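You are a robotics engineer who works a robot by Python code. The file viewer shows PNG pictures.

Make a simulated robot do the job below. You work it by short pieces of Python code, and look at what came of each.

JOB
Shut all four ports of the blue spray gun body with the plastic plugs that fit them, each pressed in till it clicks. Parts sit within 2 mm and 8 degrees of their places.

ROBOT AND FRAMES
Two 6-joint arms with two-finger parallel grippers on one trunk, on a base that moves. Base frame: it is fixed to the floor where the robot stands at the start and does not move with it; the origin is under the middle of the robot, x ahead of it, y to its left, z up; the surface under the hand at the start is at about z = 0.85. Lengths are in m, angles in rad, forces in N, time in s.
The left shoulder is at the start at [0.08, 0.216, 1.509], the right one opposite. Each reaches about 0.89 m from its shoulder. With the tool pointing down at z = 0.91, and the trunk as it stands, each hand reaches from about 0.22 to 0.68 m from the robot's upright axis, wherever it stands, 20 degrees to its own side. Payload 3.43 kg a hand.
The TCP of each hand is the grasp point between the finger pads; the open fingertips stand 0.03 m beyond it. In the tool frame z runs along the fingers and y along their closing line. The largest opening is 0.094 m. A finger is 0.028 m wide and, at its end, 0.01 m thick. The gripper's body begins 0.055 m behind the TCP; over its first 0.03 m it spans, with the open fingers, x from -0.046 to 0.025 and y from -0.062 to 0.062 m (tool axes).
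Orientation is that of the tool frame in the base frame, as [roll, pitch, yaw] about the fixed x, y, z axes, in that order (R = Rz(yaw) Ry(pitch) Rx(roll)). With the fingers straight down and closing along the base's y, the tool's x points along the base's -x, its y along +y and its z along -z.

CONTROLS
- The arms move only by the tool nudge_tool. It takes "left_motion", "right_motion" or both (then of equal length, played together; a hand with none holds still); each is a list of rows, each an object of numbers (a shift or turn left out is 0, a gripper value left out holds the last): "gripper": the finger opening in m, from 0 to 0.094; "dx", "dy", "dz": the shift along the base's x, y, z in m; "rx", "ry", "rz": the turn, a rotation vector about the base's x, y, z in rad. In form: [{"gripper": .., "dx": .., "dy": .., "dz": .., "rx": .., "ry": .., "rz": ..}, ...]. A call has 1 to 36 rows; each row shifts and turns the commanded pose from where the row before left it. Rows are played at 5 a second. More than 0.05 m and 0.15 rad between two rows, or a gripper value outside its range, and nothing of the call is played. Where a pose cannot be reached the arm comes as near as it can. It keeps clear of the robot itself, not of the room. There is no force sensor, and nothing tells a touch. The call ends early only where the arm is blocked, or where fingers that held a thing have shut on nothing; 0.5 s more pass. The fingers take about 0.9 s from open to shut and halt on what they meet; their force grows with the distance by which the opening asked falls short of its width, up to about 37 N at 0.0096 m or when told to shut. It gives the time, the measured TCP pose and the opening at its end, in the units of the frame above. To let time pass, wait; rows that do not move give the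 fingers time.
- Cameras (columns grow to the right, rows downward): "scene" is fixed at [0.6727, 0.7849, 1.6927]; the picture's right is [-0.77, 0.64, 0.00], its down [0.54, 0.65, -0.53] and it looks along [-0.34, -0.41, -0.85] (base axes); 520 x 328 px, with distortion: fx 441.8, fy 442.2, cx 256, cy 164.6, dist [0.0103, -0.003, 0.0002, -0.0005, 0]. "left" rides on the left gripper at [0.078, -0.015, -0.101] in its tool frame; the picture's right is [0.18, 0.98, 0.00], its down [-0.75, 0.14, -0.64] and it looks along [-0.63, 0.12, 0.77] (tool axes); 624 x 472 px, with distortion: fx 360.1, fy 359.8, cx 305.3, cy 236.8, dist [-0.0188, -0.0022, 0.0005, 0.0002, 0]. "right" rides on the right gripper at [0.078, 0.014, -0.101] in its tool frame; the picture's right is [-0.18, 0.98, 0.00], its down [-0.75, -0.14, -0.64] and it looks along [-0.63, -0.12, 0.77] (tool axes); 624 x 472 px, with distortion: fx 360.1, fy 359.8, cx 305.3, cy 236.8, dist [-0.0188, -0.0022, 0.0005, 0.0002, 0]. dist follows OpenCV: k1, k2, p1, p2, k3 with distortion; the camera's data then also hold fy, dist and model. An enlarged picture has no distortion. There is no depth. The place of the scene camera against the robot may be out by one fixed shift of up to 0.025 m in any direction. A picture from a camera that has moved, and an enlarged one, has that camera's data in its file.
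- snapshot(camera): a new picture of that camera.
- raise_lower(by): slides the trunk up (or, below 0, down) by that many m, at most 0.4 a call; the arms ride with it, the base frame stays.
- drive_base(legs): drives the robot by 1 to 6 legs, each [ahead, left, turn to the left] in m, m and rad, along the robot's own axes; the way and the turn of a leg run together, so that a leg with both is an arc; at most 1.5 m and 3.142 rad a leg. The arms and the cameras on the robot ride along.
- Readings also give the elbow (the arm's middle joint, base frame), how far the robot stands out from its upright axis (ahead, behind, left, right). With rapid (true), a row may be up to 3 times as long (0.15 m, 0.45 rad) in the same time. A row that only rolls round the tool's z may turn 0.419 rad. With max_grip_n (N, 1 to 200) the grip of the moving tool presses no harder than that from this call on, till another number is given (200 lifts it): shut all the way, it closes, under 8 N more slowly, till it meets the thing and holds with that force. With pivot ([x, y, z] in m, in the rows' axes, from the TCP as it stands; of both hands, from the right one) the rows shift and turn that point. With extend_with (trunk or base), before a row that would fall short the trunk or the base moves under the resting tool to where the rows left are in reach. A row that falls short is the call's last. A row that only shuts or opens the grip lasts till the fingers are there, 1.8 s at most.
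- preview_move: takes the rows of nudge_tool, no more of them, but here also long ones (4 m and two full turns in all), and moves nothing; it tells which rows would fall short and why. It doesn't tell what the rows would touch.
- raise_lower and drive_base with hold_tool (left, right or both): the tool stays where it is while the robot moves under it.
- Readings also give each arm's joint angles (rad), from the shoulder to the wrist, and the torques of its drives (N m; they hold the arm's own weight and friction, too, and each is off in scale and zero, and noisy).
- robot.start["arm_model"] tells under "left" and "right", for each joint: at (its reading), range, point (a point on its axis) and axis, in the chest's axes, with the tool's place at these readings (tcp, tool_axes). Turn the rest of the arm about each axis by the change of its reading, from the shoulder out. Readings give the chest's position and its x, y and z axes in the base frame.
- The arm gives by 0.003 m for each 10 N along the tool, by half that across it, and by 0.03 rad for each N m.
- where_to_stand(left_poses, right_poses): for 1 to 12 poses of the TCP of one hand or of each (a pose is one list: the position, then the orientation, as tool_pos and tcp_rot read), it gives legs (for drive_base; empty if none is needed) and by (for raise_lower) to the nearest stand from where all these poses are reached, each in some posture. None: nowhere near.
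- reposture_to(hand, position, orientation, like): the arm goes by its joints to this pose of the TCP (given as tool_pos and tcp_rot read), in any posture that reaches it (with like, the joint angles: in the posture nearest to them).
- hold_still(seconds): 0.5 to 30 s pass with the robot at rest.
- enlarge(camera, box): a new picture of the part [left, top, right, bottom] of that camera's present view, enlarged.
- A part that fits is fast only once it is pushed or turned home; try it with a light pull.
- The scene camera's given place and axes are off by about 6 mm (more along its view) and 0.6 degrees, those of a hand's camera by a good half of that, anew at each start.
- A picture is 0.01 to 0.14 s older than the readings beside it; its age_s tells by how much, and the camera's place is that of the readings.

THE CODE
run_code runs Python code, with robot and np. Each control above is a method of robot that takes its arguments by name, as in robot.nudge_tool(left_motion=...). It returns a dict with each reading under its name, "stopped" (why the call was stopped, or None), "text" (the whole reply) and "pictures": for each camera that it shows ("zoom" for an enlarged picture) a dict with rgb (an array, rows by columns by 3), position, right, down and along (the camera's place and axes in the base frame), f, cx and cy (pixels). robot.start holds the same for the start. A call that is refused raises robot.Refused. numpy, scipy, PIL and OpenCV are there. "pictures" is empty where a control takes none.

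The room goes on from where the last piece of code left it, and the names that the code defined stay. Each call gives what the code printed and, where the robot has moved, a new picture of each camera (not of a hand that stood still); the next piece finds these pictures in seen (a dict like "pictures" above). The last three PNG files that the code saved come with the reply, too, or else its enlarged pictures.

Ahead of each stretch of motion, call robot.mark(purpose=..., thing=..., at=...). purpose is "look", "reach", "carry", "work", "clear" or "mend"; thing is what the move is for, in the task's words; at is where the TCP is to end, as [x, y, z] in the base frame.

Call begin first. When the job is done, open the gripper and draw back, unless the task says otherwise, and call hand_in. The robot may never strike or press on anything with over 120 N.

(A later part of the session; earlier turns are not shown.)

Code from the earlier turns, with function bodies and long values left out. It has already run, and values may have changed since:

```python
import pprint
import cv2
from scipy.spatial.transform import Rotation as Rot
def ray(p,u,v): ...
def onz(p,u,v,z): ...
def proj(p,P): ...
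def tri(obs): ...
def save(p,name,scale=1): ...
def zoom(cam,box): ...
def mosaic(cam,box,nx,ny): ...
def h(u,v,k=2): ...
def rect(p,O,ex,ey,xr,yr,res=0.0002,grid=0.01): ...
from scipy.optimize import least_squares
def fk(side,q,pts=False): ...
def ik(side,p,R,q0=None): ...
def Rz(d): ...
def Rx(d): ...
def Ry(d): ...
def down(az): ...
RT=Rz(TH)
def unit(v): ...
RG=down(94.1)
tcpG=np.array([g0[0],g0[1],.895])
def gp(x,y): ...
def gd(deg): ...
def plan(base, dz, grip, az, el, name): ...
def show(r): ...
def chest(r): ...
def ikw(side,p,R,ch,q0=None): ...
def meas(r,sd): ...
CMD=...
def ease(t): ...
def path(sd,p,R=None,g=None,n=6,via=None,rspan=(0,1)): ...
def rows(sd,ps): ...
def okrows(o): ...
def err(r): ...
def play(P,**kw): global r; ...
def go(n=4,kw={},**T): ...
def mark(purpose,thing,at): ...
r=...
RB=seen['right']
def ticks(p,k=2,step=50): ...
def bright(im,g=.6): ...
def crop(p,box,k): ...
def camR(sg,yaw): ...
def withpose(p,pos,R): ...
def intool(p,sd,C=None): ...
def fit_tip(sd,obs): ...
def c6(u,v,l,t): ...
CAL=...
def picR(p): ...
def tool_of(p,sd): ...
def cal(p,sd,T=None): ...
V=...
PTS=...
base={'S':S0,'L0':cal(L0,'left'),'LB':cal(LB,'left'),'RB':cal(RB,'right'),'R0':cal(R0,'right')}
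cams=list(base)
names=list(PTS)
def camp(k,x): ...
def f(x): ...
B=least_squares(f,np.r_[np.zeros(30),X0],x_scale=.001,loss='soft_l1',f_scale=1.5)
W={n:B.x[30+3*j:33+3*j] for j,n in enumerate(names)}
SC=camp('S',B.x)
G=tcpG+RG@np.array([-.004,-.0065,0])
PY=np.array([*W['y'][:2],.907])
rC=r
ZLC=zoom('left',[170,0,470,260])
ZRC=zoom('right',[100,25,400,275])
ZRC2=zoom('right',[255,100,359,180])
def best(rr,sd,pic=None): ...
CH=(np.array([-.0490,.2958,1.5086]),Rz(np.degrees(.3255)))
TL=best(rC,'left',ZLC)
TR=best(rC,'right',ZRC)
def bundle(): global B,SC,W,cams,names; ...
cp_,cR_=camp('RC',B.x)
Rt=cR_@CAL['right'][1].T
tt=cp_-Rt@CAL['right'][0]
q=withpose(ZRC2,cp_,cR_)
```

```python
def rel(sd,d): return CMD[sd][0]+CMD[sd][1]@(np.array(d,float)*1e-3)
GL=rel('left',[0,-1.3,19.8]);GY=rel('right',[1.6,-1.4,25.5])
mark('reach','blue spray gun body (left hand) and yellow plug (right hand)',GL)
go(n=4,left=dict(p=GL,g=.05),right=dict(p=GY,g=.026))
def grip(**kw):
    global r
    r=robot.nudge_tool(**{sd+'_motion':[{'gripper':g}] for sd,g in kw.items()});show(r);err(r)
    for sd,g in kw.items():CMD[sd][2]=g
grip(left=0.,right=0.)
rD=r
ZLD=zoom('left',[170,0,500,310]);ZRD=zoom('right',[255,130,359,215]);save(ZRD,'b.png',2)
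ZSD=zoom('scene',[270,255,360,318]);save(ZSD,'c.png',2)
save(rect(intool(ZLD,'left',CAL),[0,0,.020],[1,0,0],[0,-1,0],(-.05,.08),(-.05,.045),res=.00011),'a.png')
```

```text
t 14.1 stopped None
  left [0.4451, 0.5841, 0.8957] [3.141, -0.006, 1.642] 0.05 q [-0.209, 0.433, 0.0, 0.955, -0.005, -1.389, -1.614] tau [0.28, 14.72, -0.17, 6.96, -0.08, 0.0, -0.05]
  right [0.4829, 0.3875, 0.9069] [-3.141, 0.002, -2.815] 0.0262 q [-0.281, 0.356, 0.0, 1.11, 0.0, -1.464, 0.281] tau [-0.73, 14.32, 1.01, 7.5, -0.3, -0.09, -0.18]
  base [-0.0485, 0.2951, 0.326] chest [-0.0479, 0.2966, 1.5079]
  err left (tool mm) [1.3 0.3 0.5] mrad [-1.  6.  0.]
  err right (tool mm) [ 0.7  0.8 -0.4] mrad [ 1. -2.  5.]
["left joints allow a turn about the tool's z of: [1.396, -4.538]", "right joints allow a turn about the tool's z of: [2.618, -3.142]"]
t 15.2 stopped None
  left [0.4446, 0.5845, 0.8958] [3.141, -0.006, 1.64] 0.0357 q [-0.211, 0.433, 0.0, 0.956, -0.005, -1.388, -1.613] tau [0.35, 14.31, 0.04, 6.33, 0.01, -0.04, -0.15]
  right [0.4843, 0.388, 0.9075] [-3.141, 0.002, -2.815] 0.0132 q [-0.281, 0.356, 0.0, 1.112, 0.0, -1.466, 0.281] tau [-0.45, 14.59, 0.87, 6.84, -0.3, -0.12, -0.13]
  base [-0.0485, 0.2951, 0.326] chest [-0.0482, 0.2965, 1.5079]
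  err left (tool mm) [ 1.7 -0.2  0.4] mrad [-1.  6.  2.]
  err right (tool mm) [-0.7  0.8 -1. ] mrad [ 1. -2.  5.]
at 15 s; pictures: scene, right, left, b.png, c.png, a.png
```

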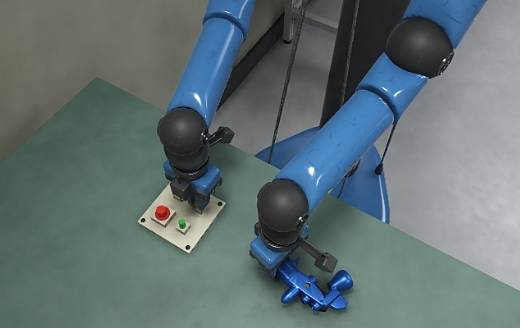

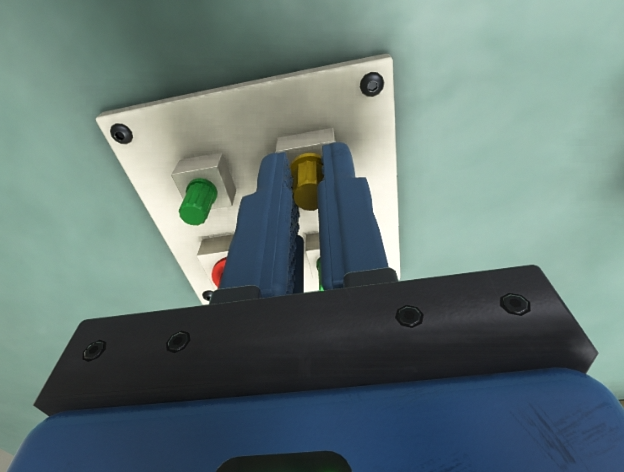

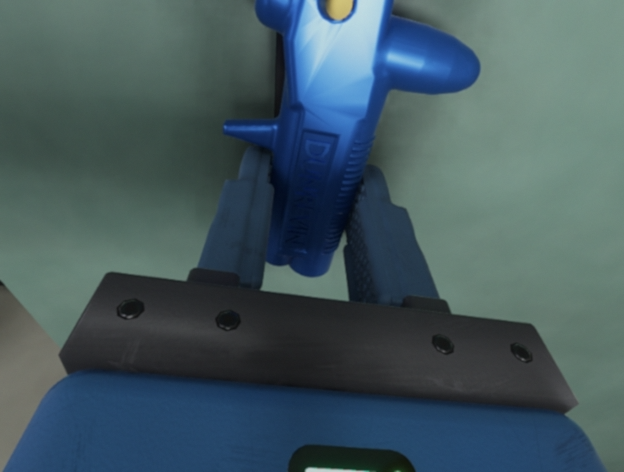

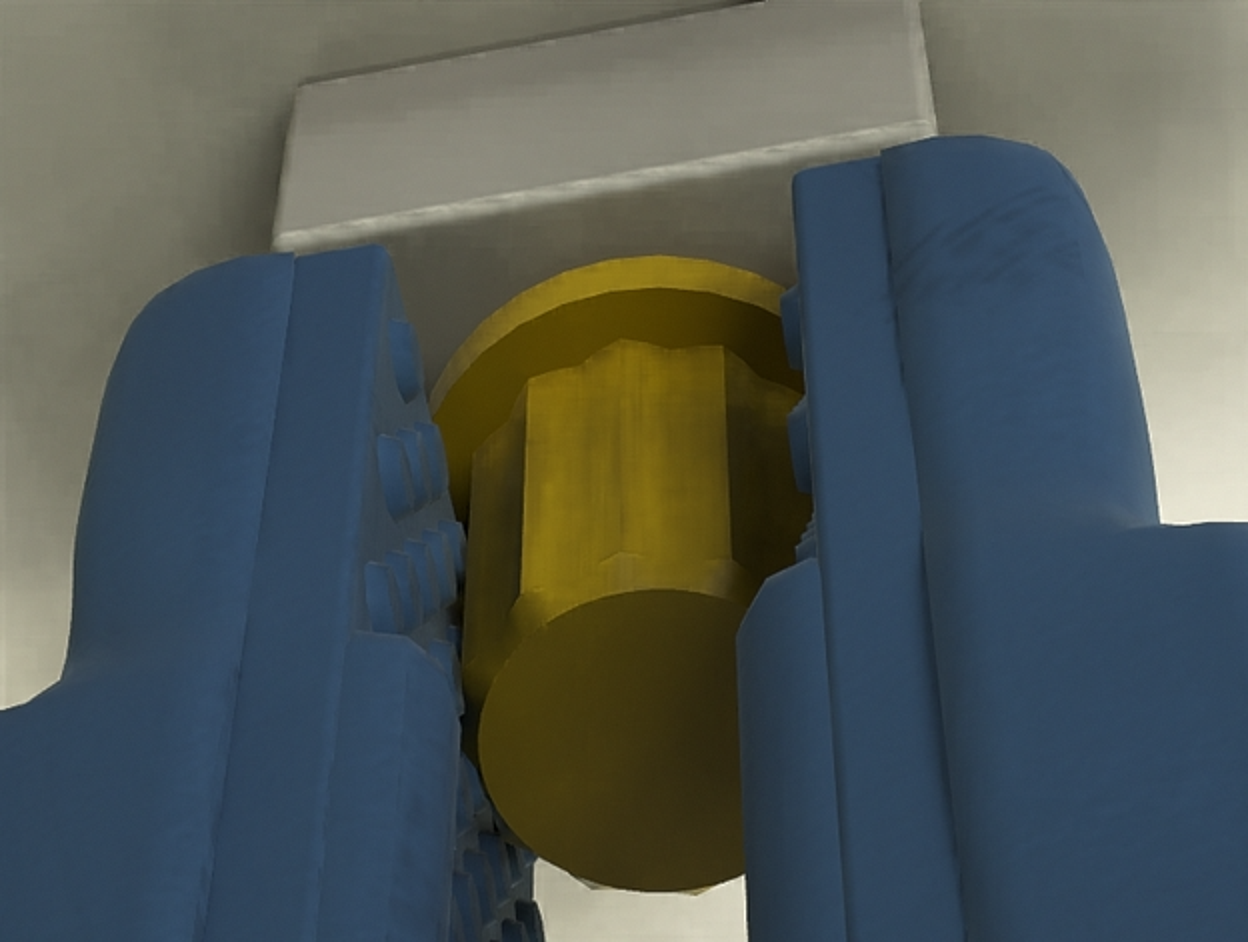

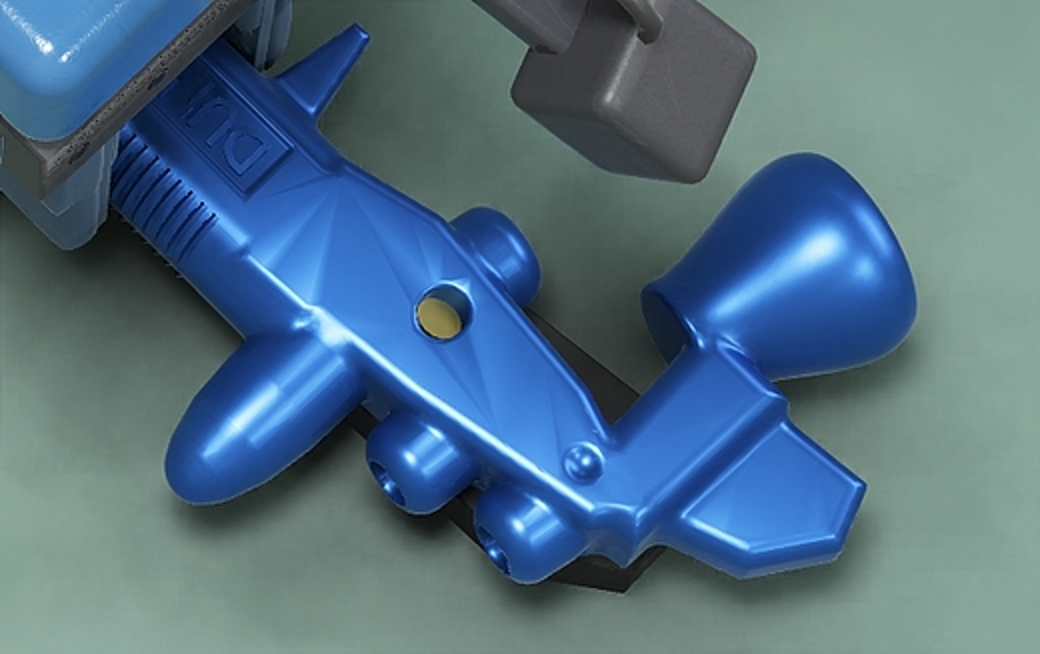

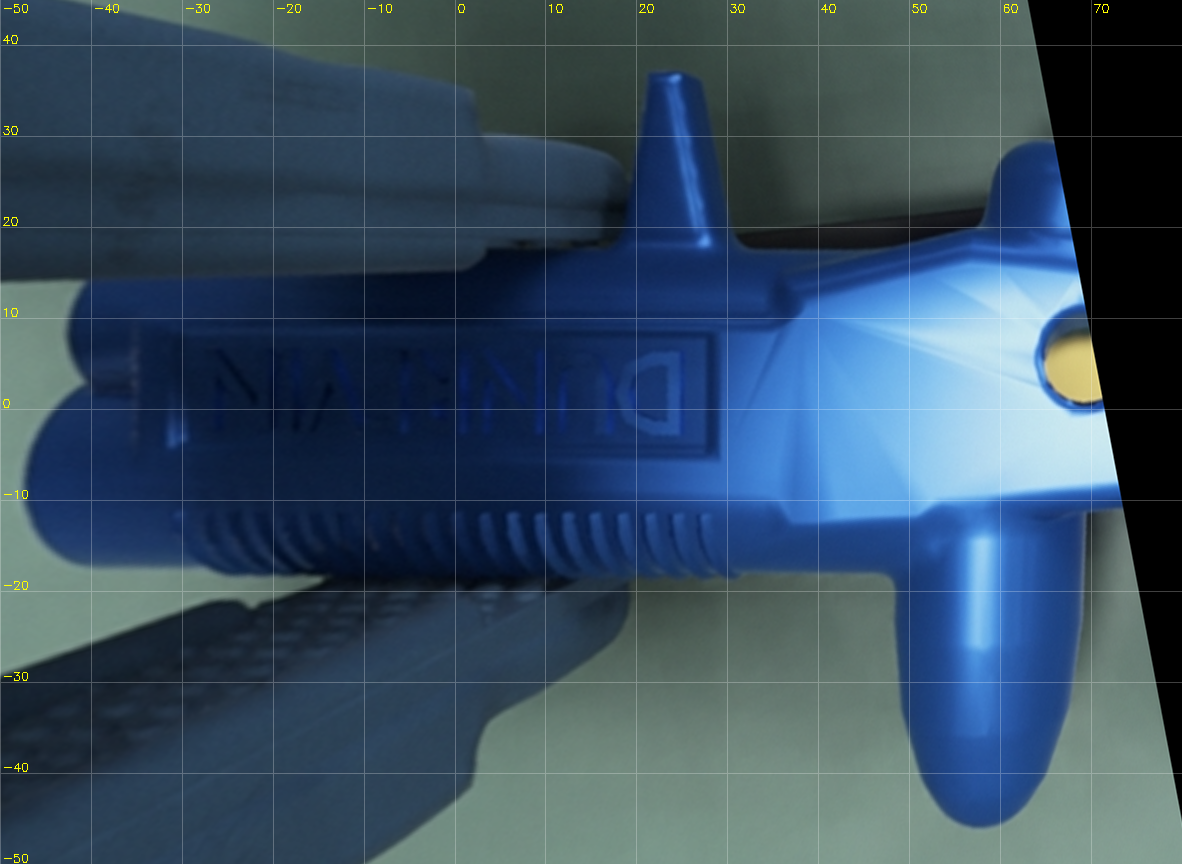

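```python
mark('carry','blue spray gun body and yellow plug',GL+[0,0,.008])
go(n=5,left=dict(p=GL+[0,0,.008]),right=dict(p=GY+[0,0,.025]))
ZLE=zoom('left',[170,0,500,310]);ZRE=zoom('right',[255,130,359,215]);save(ZRE,'b.png',2)
ZSE=zoom('scene',[270,255,360,318]);save(ZSE,'c.png',2)
save(rect(intool(ZLE,'left',CAL),[0,0,.020],[1,0,0],[0,-1,0],(-.05,.08),(-.05,.045),res=.00011),'a.png')
```

```text
t 16.8 stopped None
  left [0.4467, 0.5855, 0.904] [3.139, -0.004, 1.64] 0.0357 q [-0.209, 0.424, 0.0, 0.995, -0.003, -1.417, -1.616] tau [-0.57, 16.37, -0.26, 7.75, -0.37, 0.0, 0.02]
  right [0.4844, 0.388, 0.929] [-3.141, 0.002, -2.815] 0.0132 q [-0.279, 0.34, 0.0, 1.211, 0.0, -1.55, 0.279] tau [-0.75, 14.91, 0.77, 6.78, -0.25, -0.11, -0.03]
  base [-0.0485, 0.2951, 0.326] chest [-0.0476, 0.297, 1.5079]
  err left (tool mm) [2.6 2.  0.2] mrad [-3.  4.  2.]
  err right (tool mm) [-0.8  0.8  2.5] mrad [ 1. -2.  5.]
["left joints allow a turn about the tool's z of: [1.396, -4.538]", "right joints allow a turn about the tool's z of: [2.618, -3.142]"]
at 17 s; pictures: scene, right, left, b.png, c.png, a.png
```

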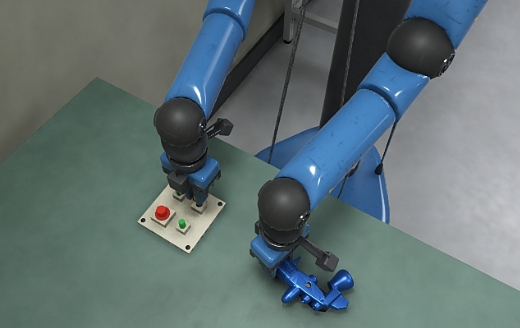

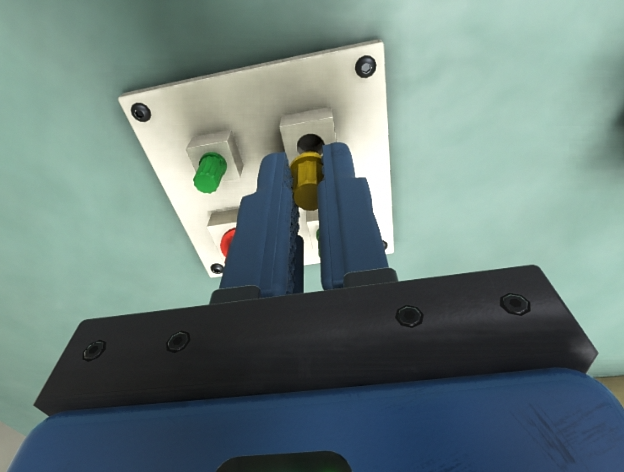

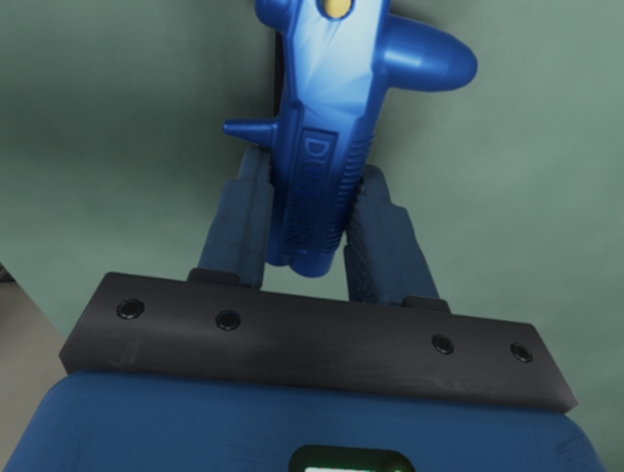

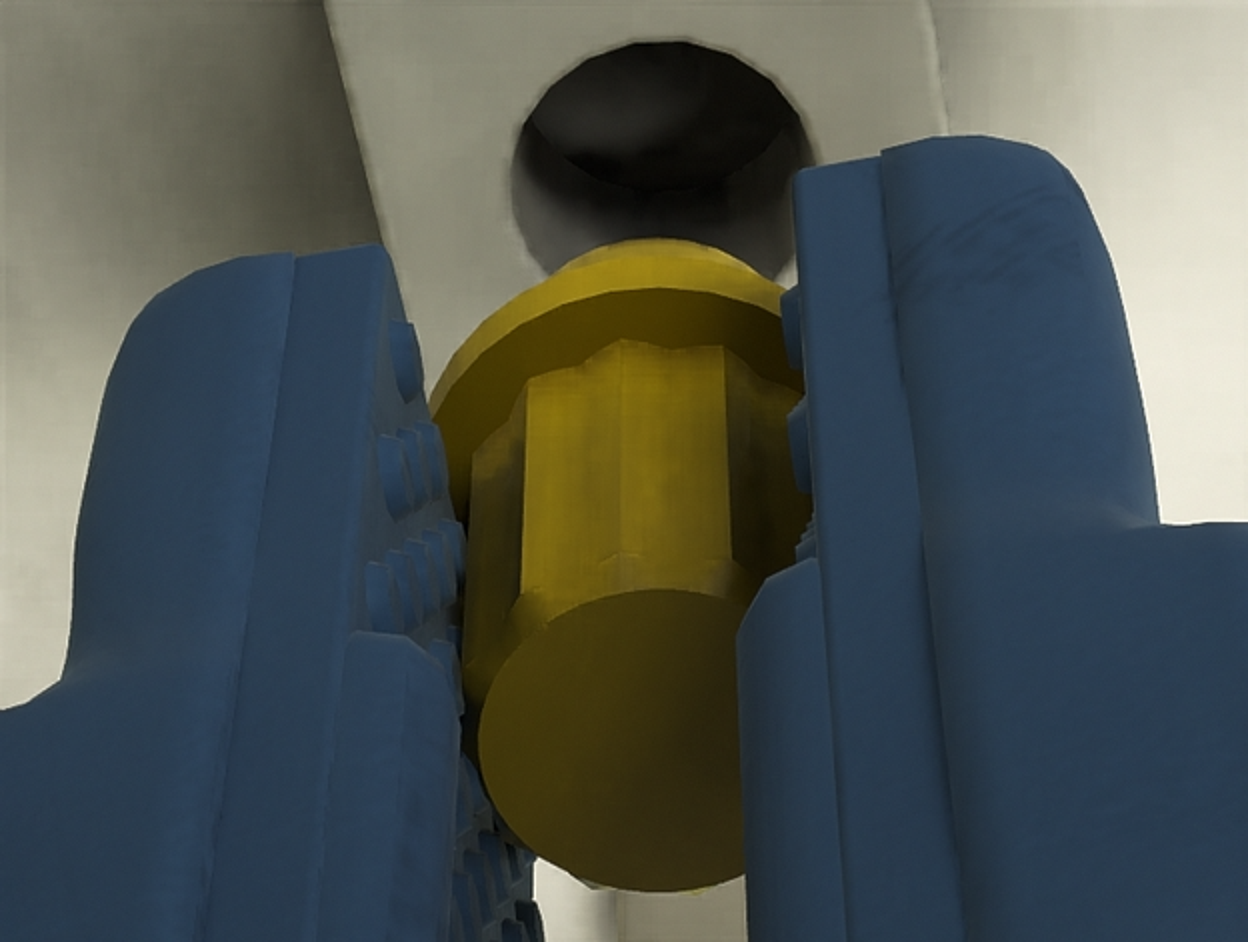

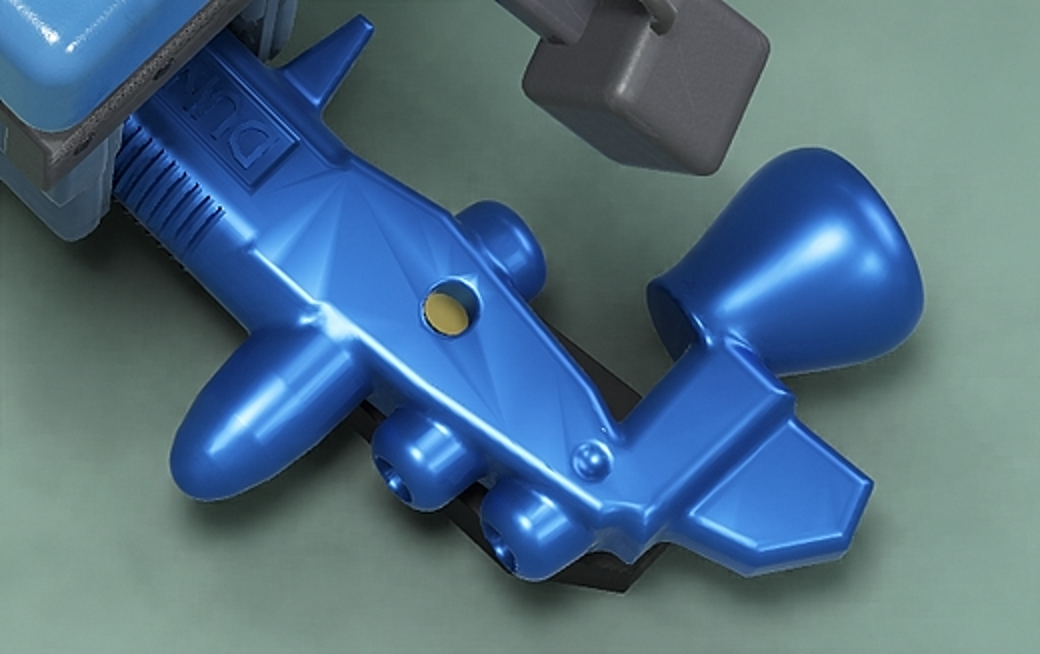

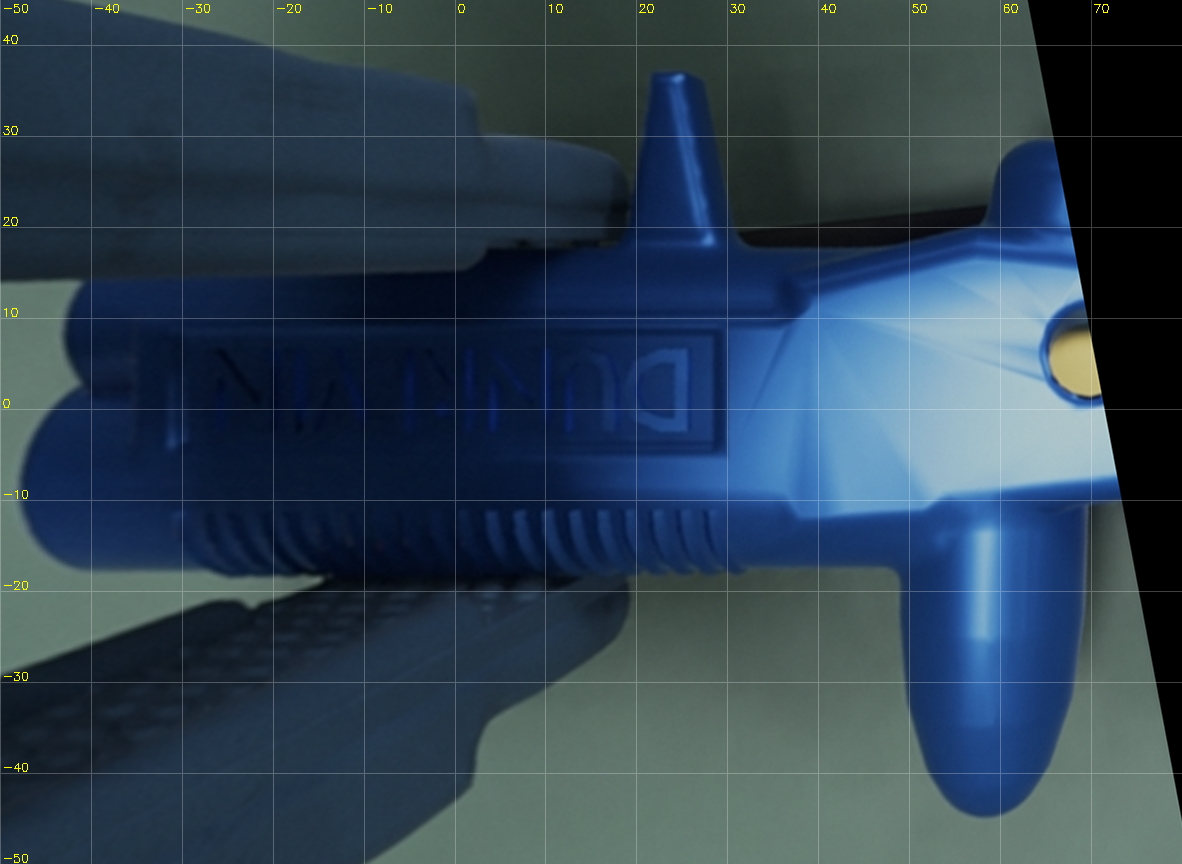

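```python
mark('carry','blue spray gun body',GL+[0,0,.022])
go(n=5,left=dict(p=GL+[0,0,.022]))
ZLF=zoom('left',[170,0,500,310])
ZSF=zoom('scene',[270,255,360,318]);save(ZSF,'c.png',2)
save(rect(intool(ZLF,'left',CAL),[0,0,.020],[1,0,0],[0,-1,0],(-.05,.08),(-.05,.045),res=.00011),'a.png')
```

```text
t 18.0 stopped None
  left [0.4453, 0.5846, 0.9186] [3.139, -0.004, 1.64] 0.0357 q [-0.209, 0.408, 0.0, 1.066, -0.003, -1.475, -1.616] tau [-0.77, 16.41, -0.09, 8.4, -0.3, -0.09, -0.01]
  right [0.4844, 0.388, 0.929] [-3.141, 0.002, -2.815] 0.0132 q [-0.279, 0.34, 0.0, 1.211, 0.0, -1.55, 0.279] tau [-0.1, 14.49, 1.4, 7.06, -0.28, -0.16, -0.04]
  base [-0.0485, 0.2951, 0.326] chest [-0.0477, 0.297, 1.5079]
  err left (tool mm) [ 1.8  0.5 -0.4] mrad [-3.  4.  2.]
  err right (tool mm) [-0.8  0.8  2.5] mrad [ 1. -2.  5.]
["left joints allow a turn about the tool's z of: [1.396, -4.538]"]
at 18 s; pictures: scene, left, c.png, a.png
```

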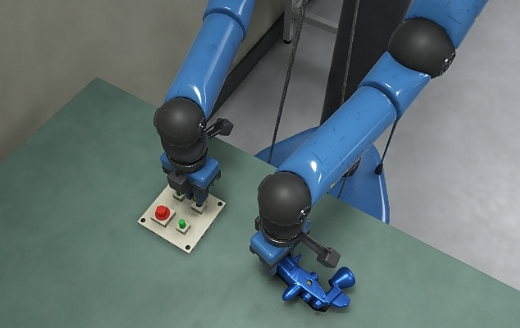

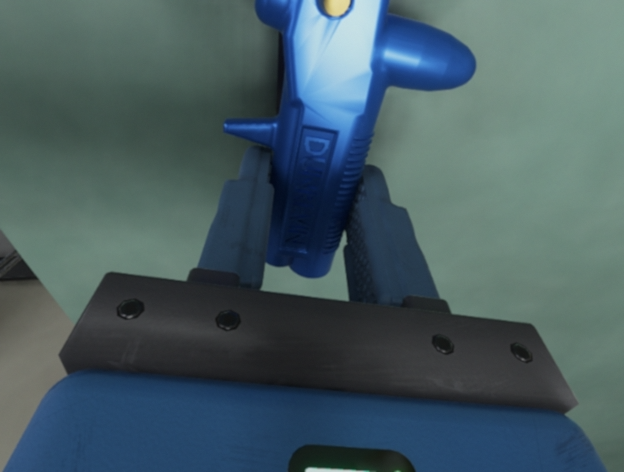

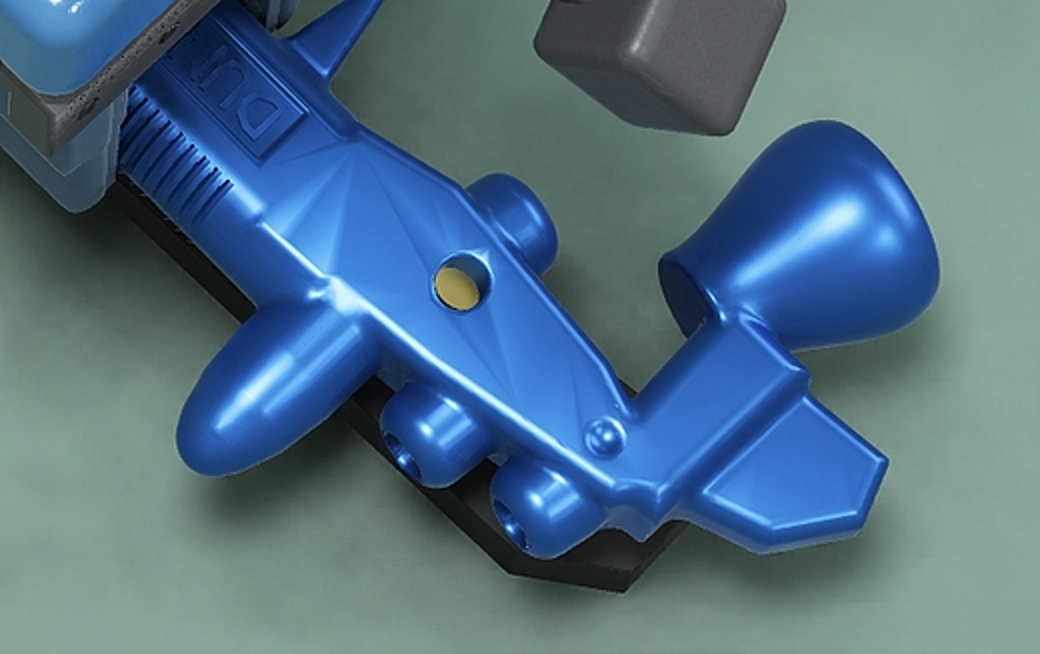

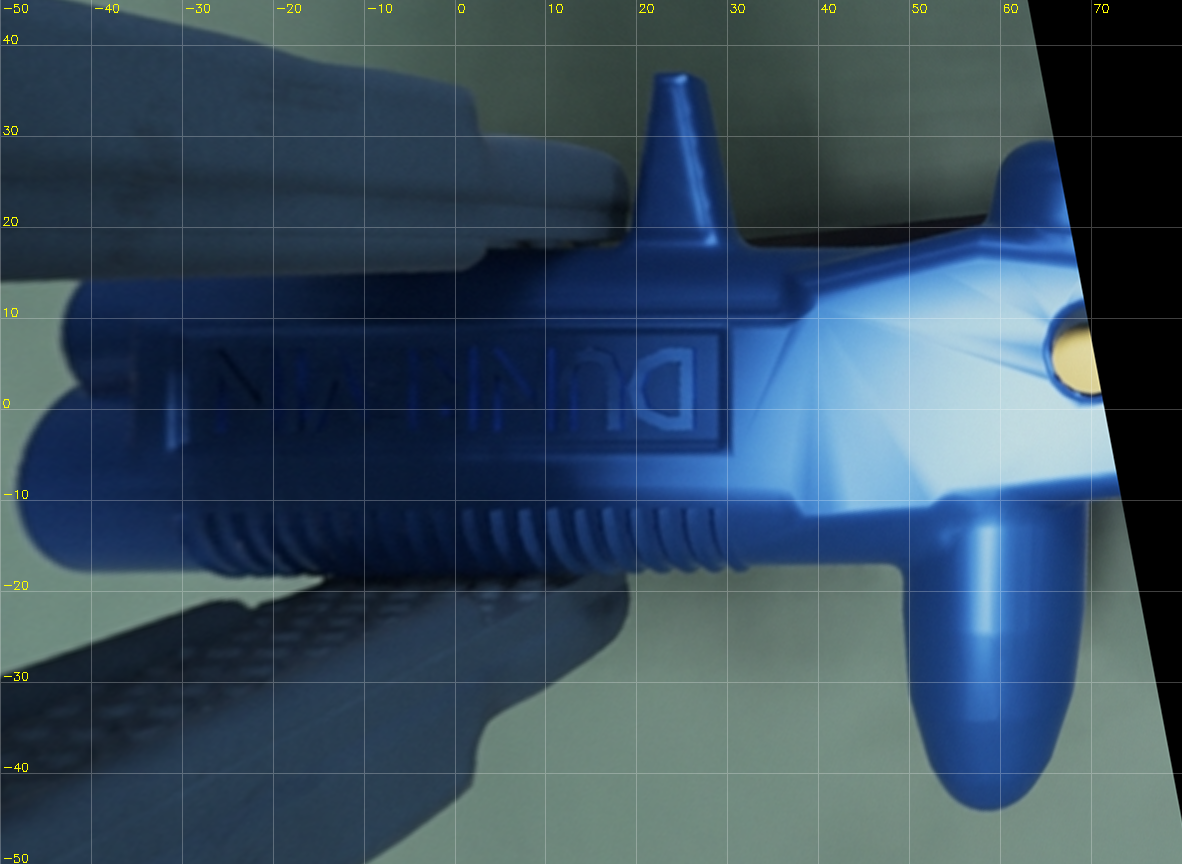

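```python
NL=RT@Rz(-60)@np.array([1.,0,0])      # normal of the gun's plane (left tool z)
UF=RT@Rz(30)@np.array([1.,0,0]);UP=np.array([0,0,1.])
def outdir(t): return UP*np.cos(np.radians(t))-UF*np.sin(np.radians(t))
def Rgun(d,t):
    o=outdir(t);d=unit(d);return np.c_[o,np.cross(NL,o),NL]@np.c_[d,np.cross([0,0,1],d),[0,0,1]].T
def Rplug(t):
    o=outdir(t);return np.c_[np.cross(-NL,-o),-NL,-o]
GP=np.array([[143,-28,26],[138,-40,26],[125,-68,28],[108,-68,40],[100,-80,28],[58,46,24],[104,16,28],[-39,8,30],[78,-15,-101],[100,-15,-115]])*1e-3
def check(P,nod=0):
    ok=True
    for sd,ps in P.items():
        q=np.array(r[sd+'_joint angles']);Q=[];E=[]
        for p,R,_ in ps[1::2]+[ps[-1]]:
            q,e=ikw(sd,p,R,CH,q);Q.append(q);E.append(e)
        Q=np.array(Q);print(sd,'min',Q.min(0).round(2),'max',Q.max(0).round(2),'end',Q[-1].round(2),'e',max(E));ok&=max(E)<1e-3
        ok&=okrows(rows(sd,ps))
    if 'left' in P:
        zz=[(p+(R@Ry(-nod)@GP.T).T)[:,2].min() for p,R,_ in P['left']];print('low',np.round(zz,3));ok&=min(zz[1:])>.866
    return ok
t_in=30;RL=Rgun([-1,0,0],t_in)@Ry(5);pLw=RT@np.array([.55,.35,1.03])
port=pLw+RL@np.array([-.039,.0075,.0165]);pRw=port+outdir(t_in)*(.045+.035)
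n=24
P={'left':path('left',pLw,RL,n=n,via=[GL+[0,0,.15],pLw+[0,0,.01]],rspan=(.08,1)),'right':path('right',pRw,Rplug(t_in),n=n,via=[GY+[0,0,.14],pRw+NL*.06+[0,0,.005]])}
if check(P,4):
    mark('carry','blue spray gun body, inlet up, and yellow plug to the inlet port',pLw)
    play(P)
ZLG=zoom('left',[170,0,500,310])
save(rect(intool(ZLG,'left',CAL),[0,0,.020],[1,0,0],[0,-1,0],(-.05,.08),(-.05,.045),res=.00011),'a.png')
```

```text
left min [-0.21 -0.09  0.    1.1   0.   -1.56 -2.28] max [ 0.04  0.4   0.    1.73  1.6  -1.04 -1.62] end [ 0.04 -0.09  0.    1.46  1.6  -1.04 -2.28] e 2.349507711076406e-08
right min [-0.54  0.09  0.    1.26 -0.01 -1.82  0.01] max [-0.28  0.32  0.    2.13  0.01 -1.55  0.25] end [-0.54  0.09  0.    2.13 -0.01 -1.69  0.01] e 1.2596440046365112e-08
low [0.873 0.878 0.881 0.886 0.892 0.897 0.902 0.906 0.909 0.911 0.912 0.911 0.908 0.904 0.901 0.897 0.894 0.891 0.889 0.887 0.886 0.886 0.887 0.887]
t 23.8 stopped None
  left [0.4061, 0.5105, 1.0302] [1.735, 1.038, 1.048] 0.0357 q [0.04, -0.093, 0.0, 1.473, 1.59, -1.025, -2.272] tau [-0.04, 8.02, -0.19, 9.17, 1.59, -0.31, -0.16]
  right [0.387, 0.4591, 1.1358] [3.139, 0.526, -2.29] 0.0132 q [-0.538, 0.089, 0.0, 2.129, -0.003, -1.691, 0.01] tau [-0.28, 11.33, 0.95, 6.71, -0.25, 0.49, -0.15]
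  base [-0.0485, 0.2951, 0.326] chest [-0.0477, 0.2969, 1.5079]
  err left (tool mm) [ 0.1  0.4 -0.3] mrad [-2. 10.  1.]
  err right (tool mm) [-1.3  0.9  0.3] mrad [-1. -2.  3.]
["left joints allow a turn about the tool's z of: [0.698, -5.236]", "right joints allow a turn about the tool's z of: [2.967, -2.967]"]
at 24 s; pictures: scene, right, left, a.png
```

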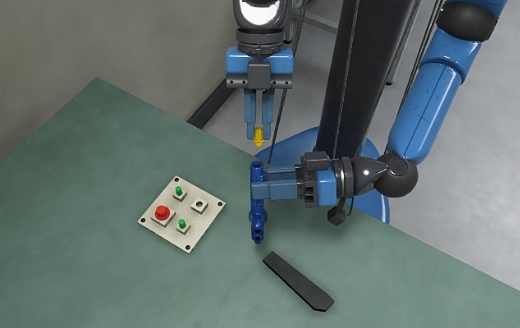

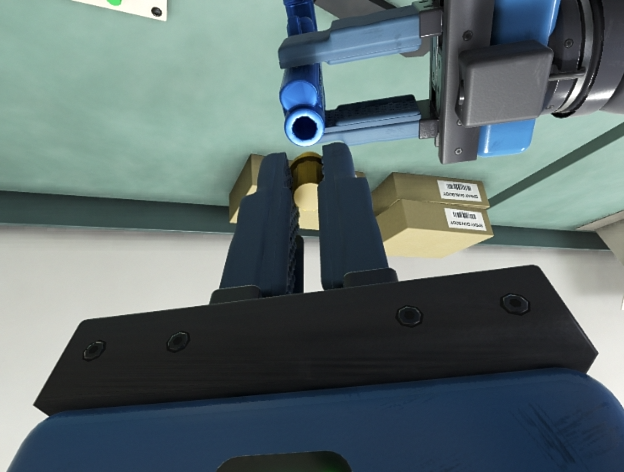

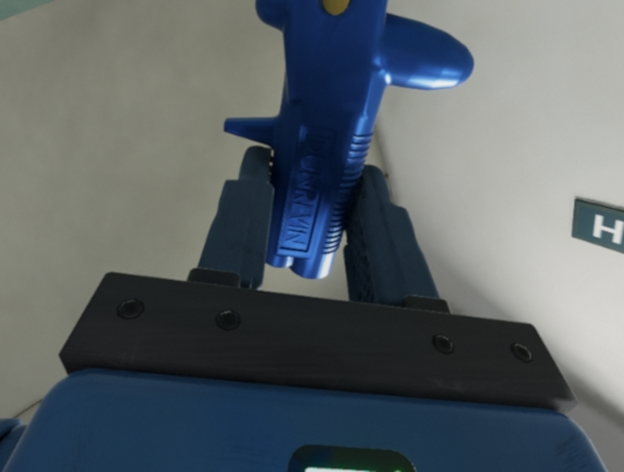

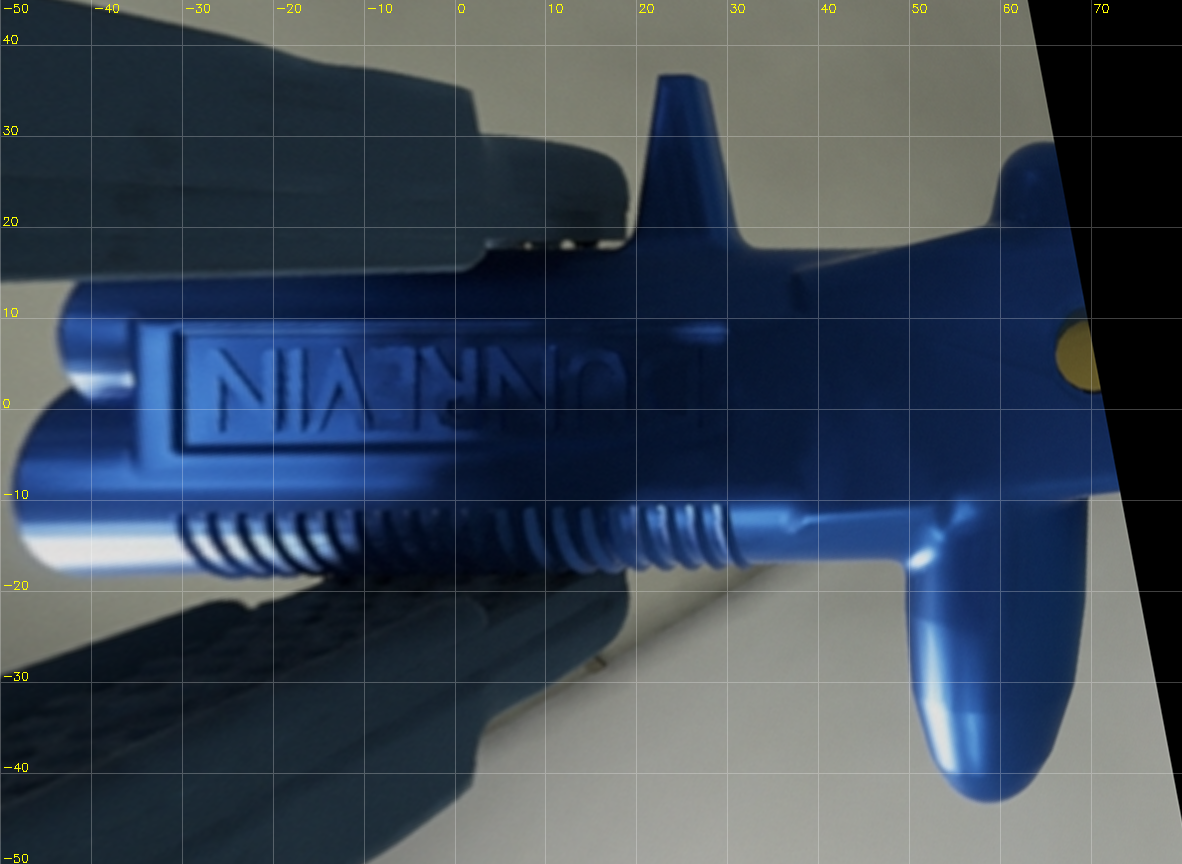

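```python
rG=r
ZSG=zoom('scene',[216,120,302,174]);save(bright(ZSG['rgb'],.8),'a.png',2)
ZRG=zoom('right',[252,90,356,168]);save(bright(ZRG['rgb'],.7),'b.png',2)
ZSG2=zoom('scene',[180,150,340,250]);save(bright(ZSG2['rgb'],.7),'c.png',2)
ZRG2=zoom('right',[200,0,420,160])
```

```text
at 24 s; pictures: a.png, b.png, c.png
```

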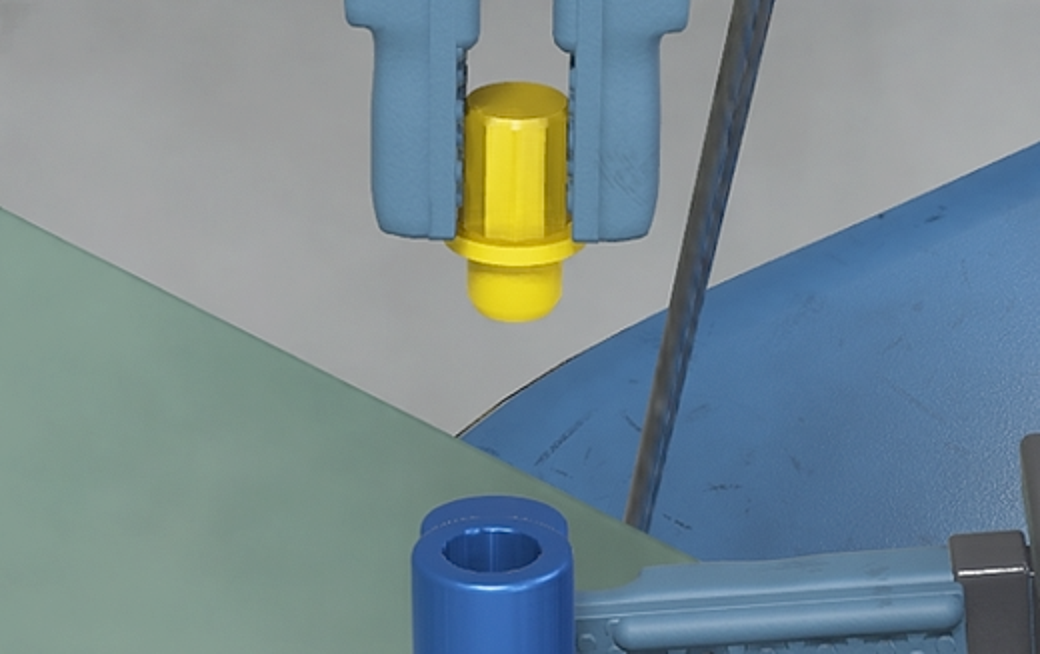

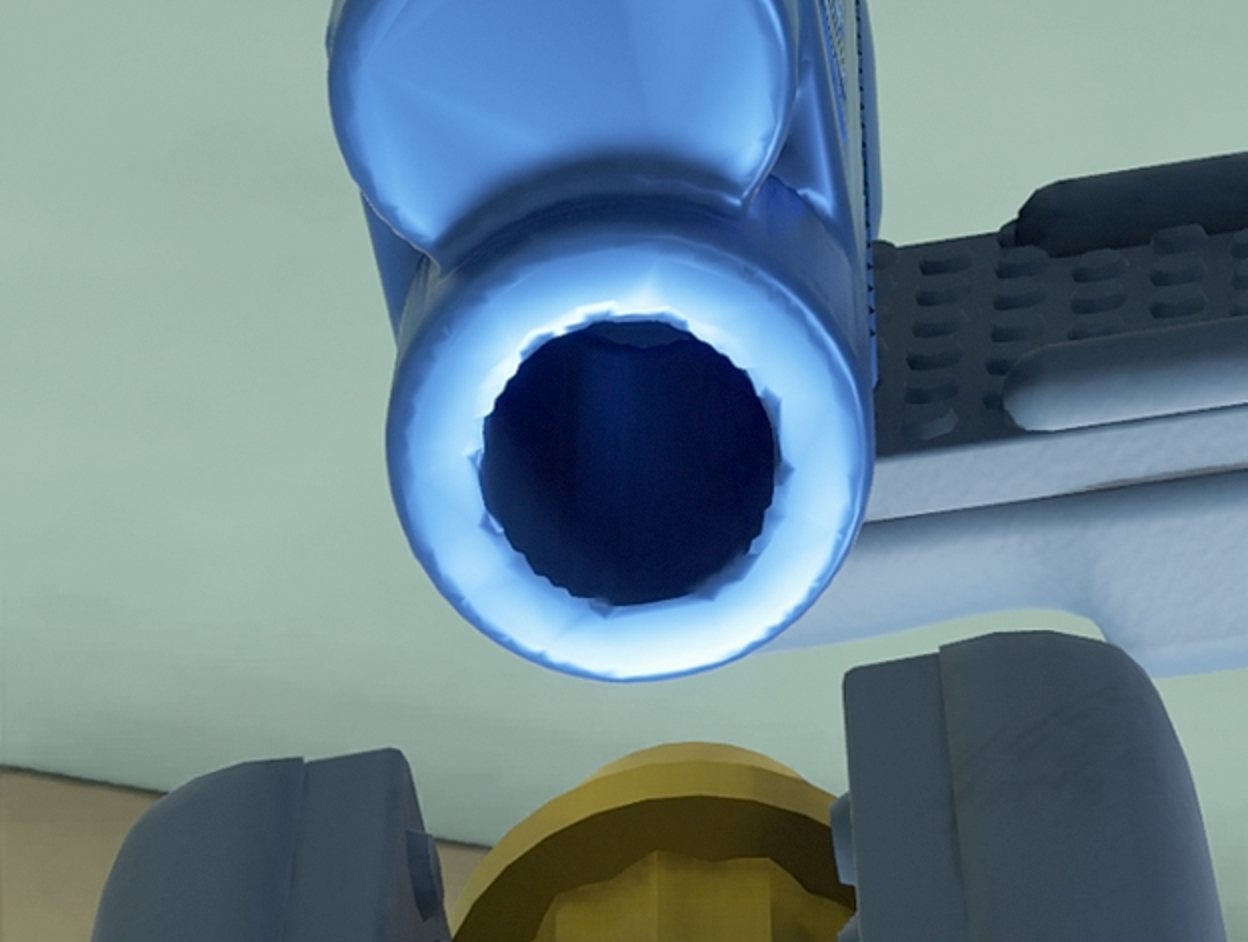

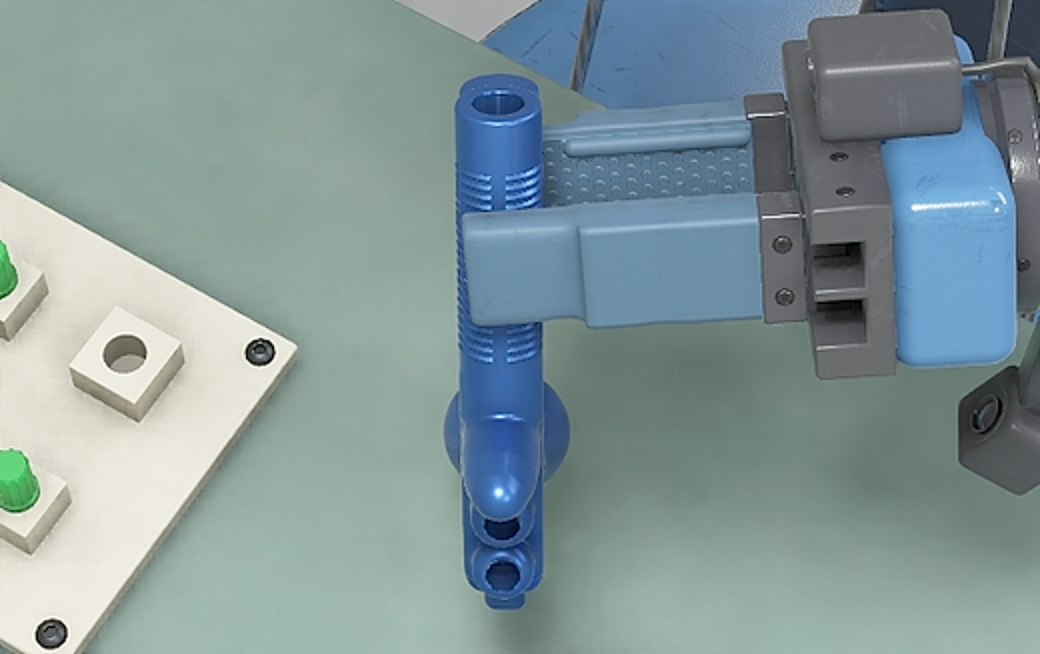

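```python
def toolpose(rr,sd):
    T,A=fk(sd,rr[sd+'_joint angles']);return CH[0]+CH[1]@T+[0,0,-.0007],CH[1]@Rot.from_matrix(A).as_matrix()
def scene_in(p,rr,sd='right'):
    t,R=toolpose(rr,sd);return withpose(p,R.T@(SC[0]-t),R.T@SC[1])
def circ(c,rad,ax=(0,0,1),n=72):
    ax=unit(ax);a=unit(np.cross(ax,[0,1,.01]));b=np.cross(ax,a);t=np.linspace(0,2*np.pi,n,endpoint=False)
    return np.array(c)+rad*(np.cos(t)[:,None]*a+np.sin(t)[:,None]*b)
def overlay(p,sets,k=2,g=.75):
    im=cv2.resize(bright(p['rgb'],g),None,fx=k,fy=k,interpolation=cv2.INTER_CUBIC)
    for P in sets:
        for u,v in proj(p,P): cv2.circle(im,(int(round(((u+.5)*k-.5)*8)),int(round(((v+.5)*k-.5)*8))),9,(255,0,255),-1,cv2.LINE_AA,3)
    return im
def fitcirc(p,pts,z):
    P=np.array([onz(p,*h(*a),z) for a in pts])
    R_=least_squares(lambda x:np.hypot(P[:,0]-x[0],P[:,1]-x[1])-x[2],[*P.mean(0)[:2],.005],x_scale=.001,gtol=1e-15)
    return np.array([*R_.x[:2],z]),R_.x[2],np.abs(R_.fun).max()
qR=intool(ZRE,'right',CAL)
c,rad,e=fitcirc(qR,[(479,745),(655,589),(655,892),(530,629),(530,851),(735,602),(735,879)],.016);print(c,rad,e)
k=.00648/rad;top=qR['position']+(c-qR['position'])*k;print('top by size',top)
qS=scene_in(ZSG,rG)
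Xt,e=tri([(qR,*proj(qR,c)[0]),(qS,*h(517,100))]);print('top tri',Xt,e)
def anchor(qS,uv,P):
    o,d=ray(qS,*h(*uv));q=dict(qS);q['position']=o+(np.eye(3)-np.outer(d,d))@(P-o);print('scene shift',q['position']-o);return q
qS=anchor(qS,(517,100),top);qG=intool(ZRG,'right',CAL)
Xp,e=tri([(qG,*h(630,462)),(qS,*h(493,551))]);print('port',Xp,e,'rel top',Xp-top)
print('bore',fitcirc(qG,[(481,465),(778,450),(640,320),(620,605),(520,365),(750,550),(735,362),(520,560)],Xp[2]))
M=[circ(top,.0065),circ(top+[0,0,.0175],.00955),circ(top+[0,0,.0195],.00955),circ(top+[0,0,.026],.0063),circ(top+[0,0,.0295],.0045),circ(Xp,.0066),circ(Xp+[0,0,.001],.011),circ(Xp+[0,0,.01],.011)]
save(overlay(qS,M),'a.png');save(overlay(qG,M),'b.png')
qS2=withpose(ZSG2,qS['position'],picR(qS))
save(overlay(qS2,[circ(Xp+[0,0,d],.011) for d in (0,.03,.06,.085)]),'c.png')
```

```text
[-0.0006 -0.      0.016 ] 0.006527265703625014 0.00011748916664445618
top by size [-0.      0.0001  0.0151]
top tri [-0.0004 -0.0002  0.0156] [0.00016217642745046891, 0.00016217642745046477]
scene shift [ 0.0002  0.0004 -0.0005]
port [ 0.0005 -0.0022  0.0811] [4.999201356229179e-05, 4.999201356228768e-05] rel top [ 0.0006 -0.0022  0.066 ]
bore (array([ 0.0003, -0.0023,  0.0811]), np.float64(0.006654863695295813), np.float64(5.558468176317891e-05))
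at 24 s; pictures: a.png, b.png, c.png
```

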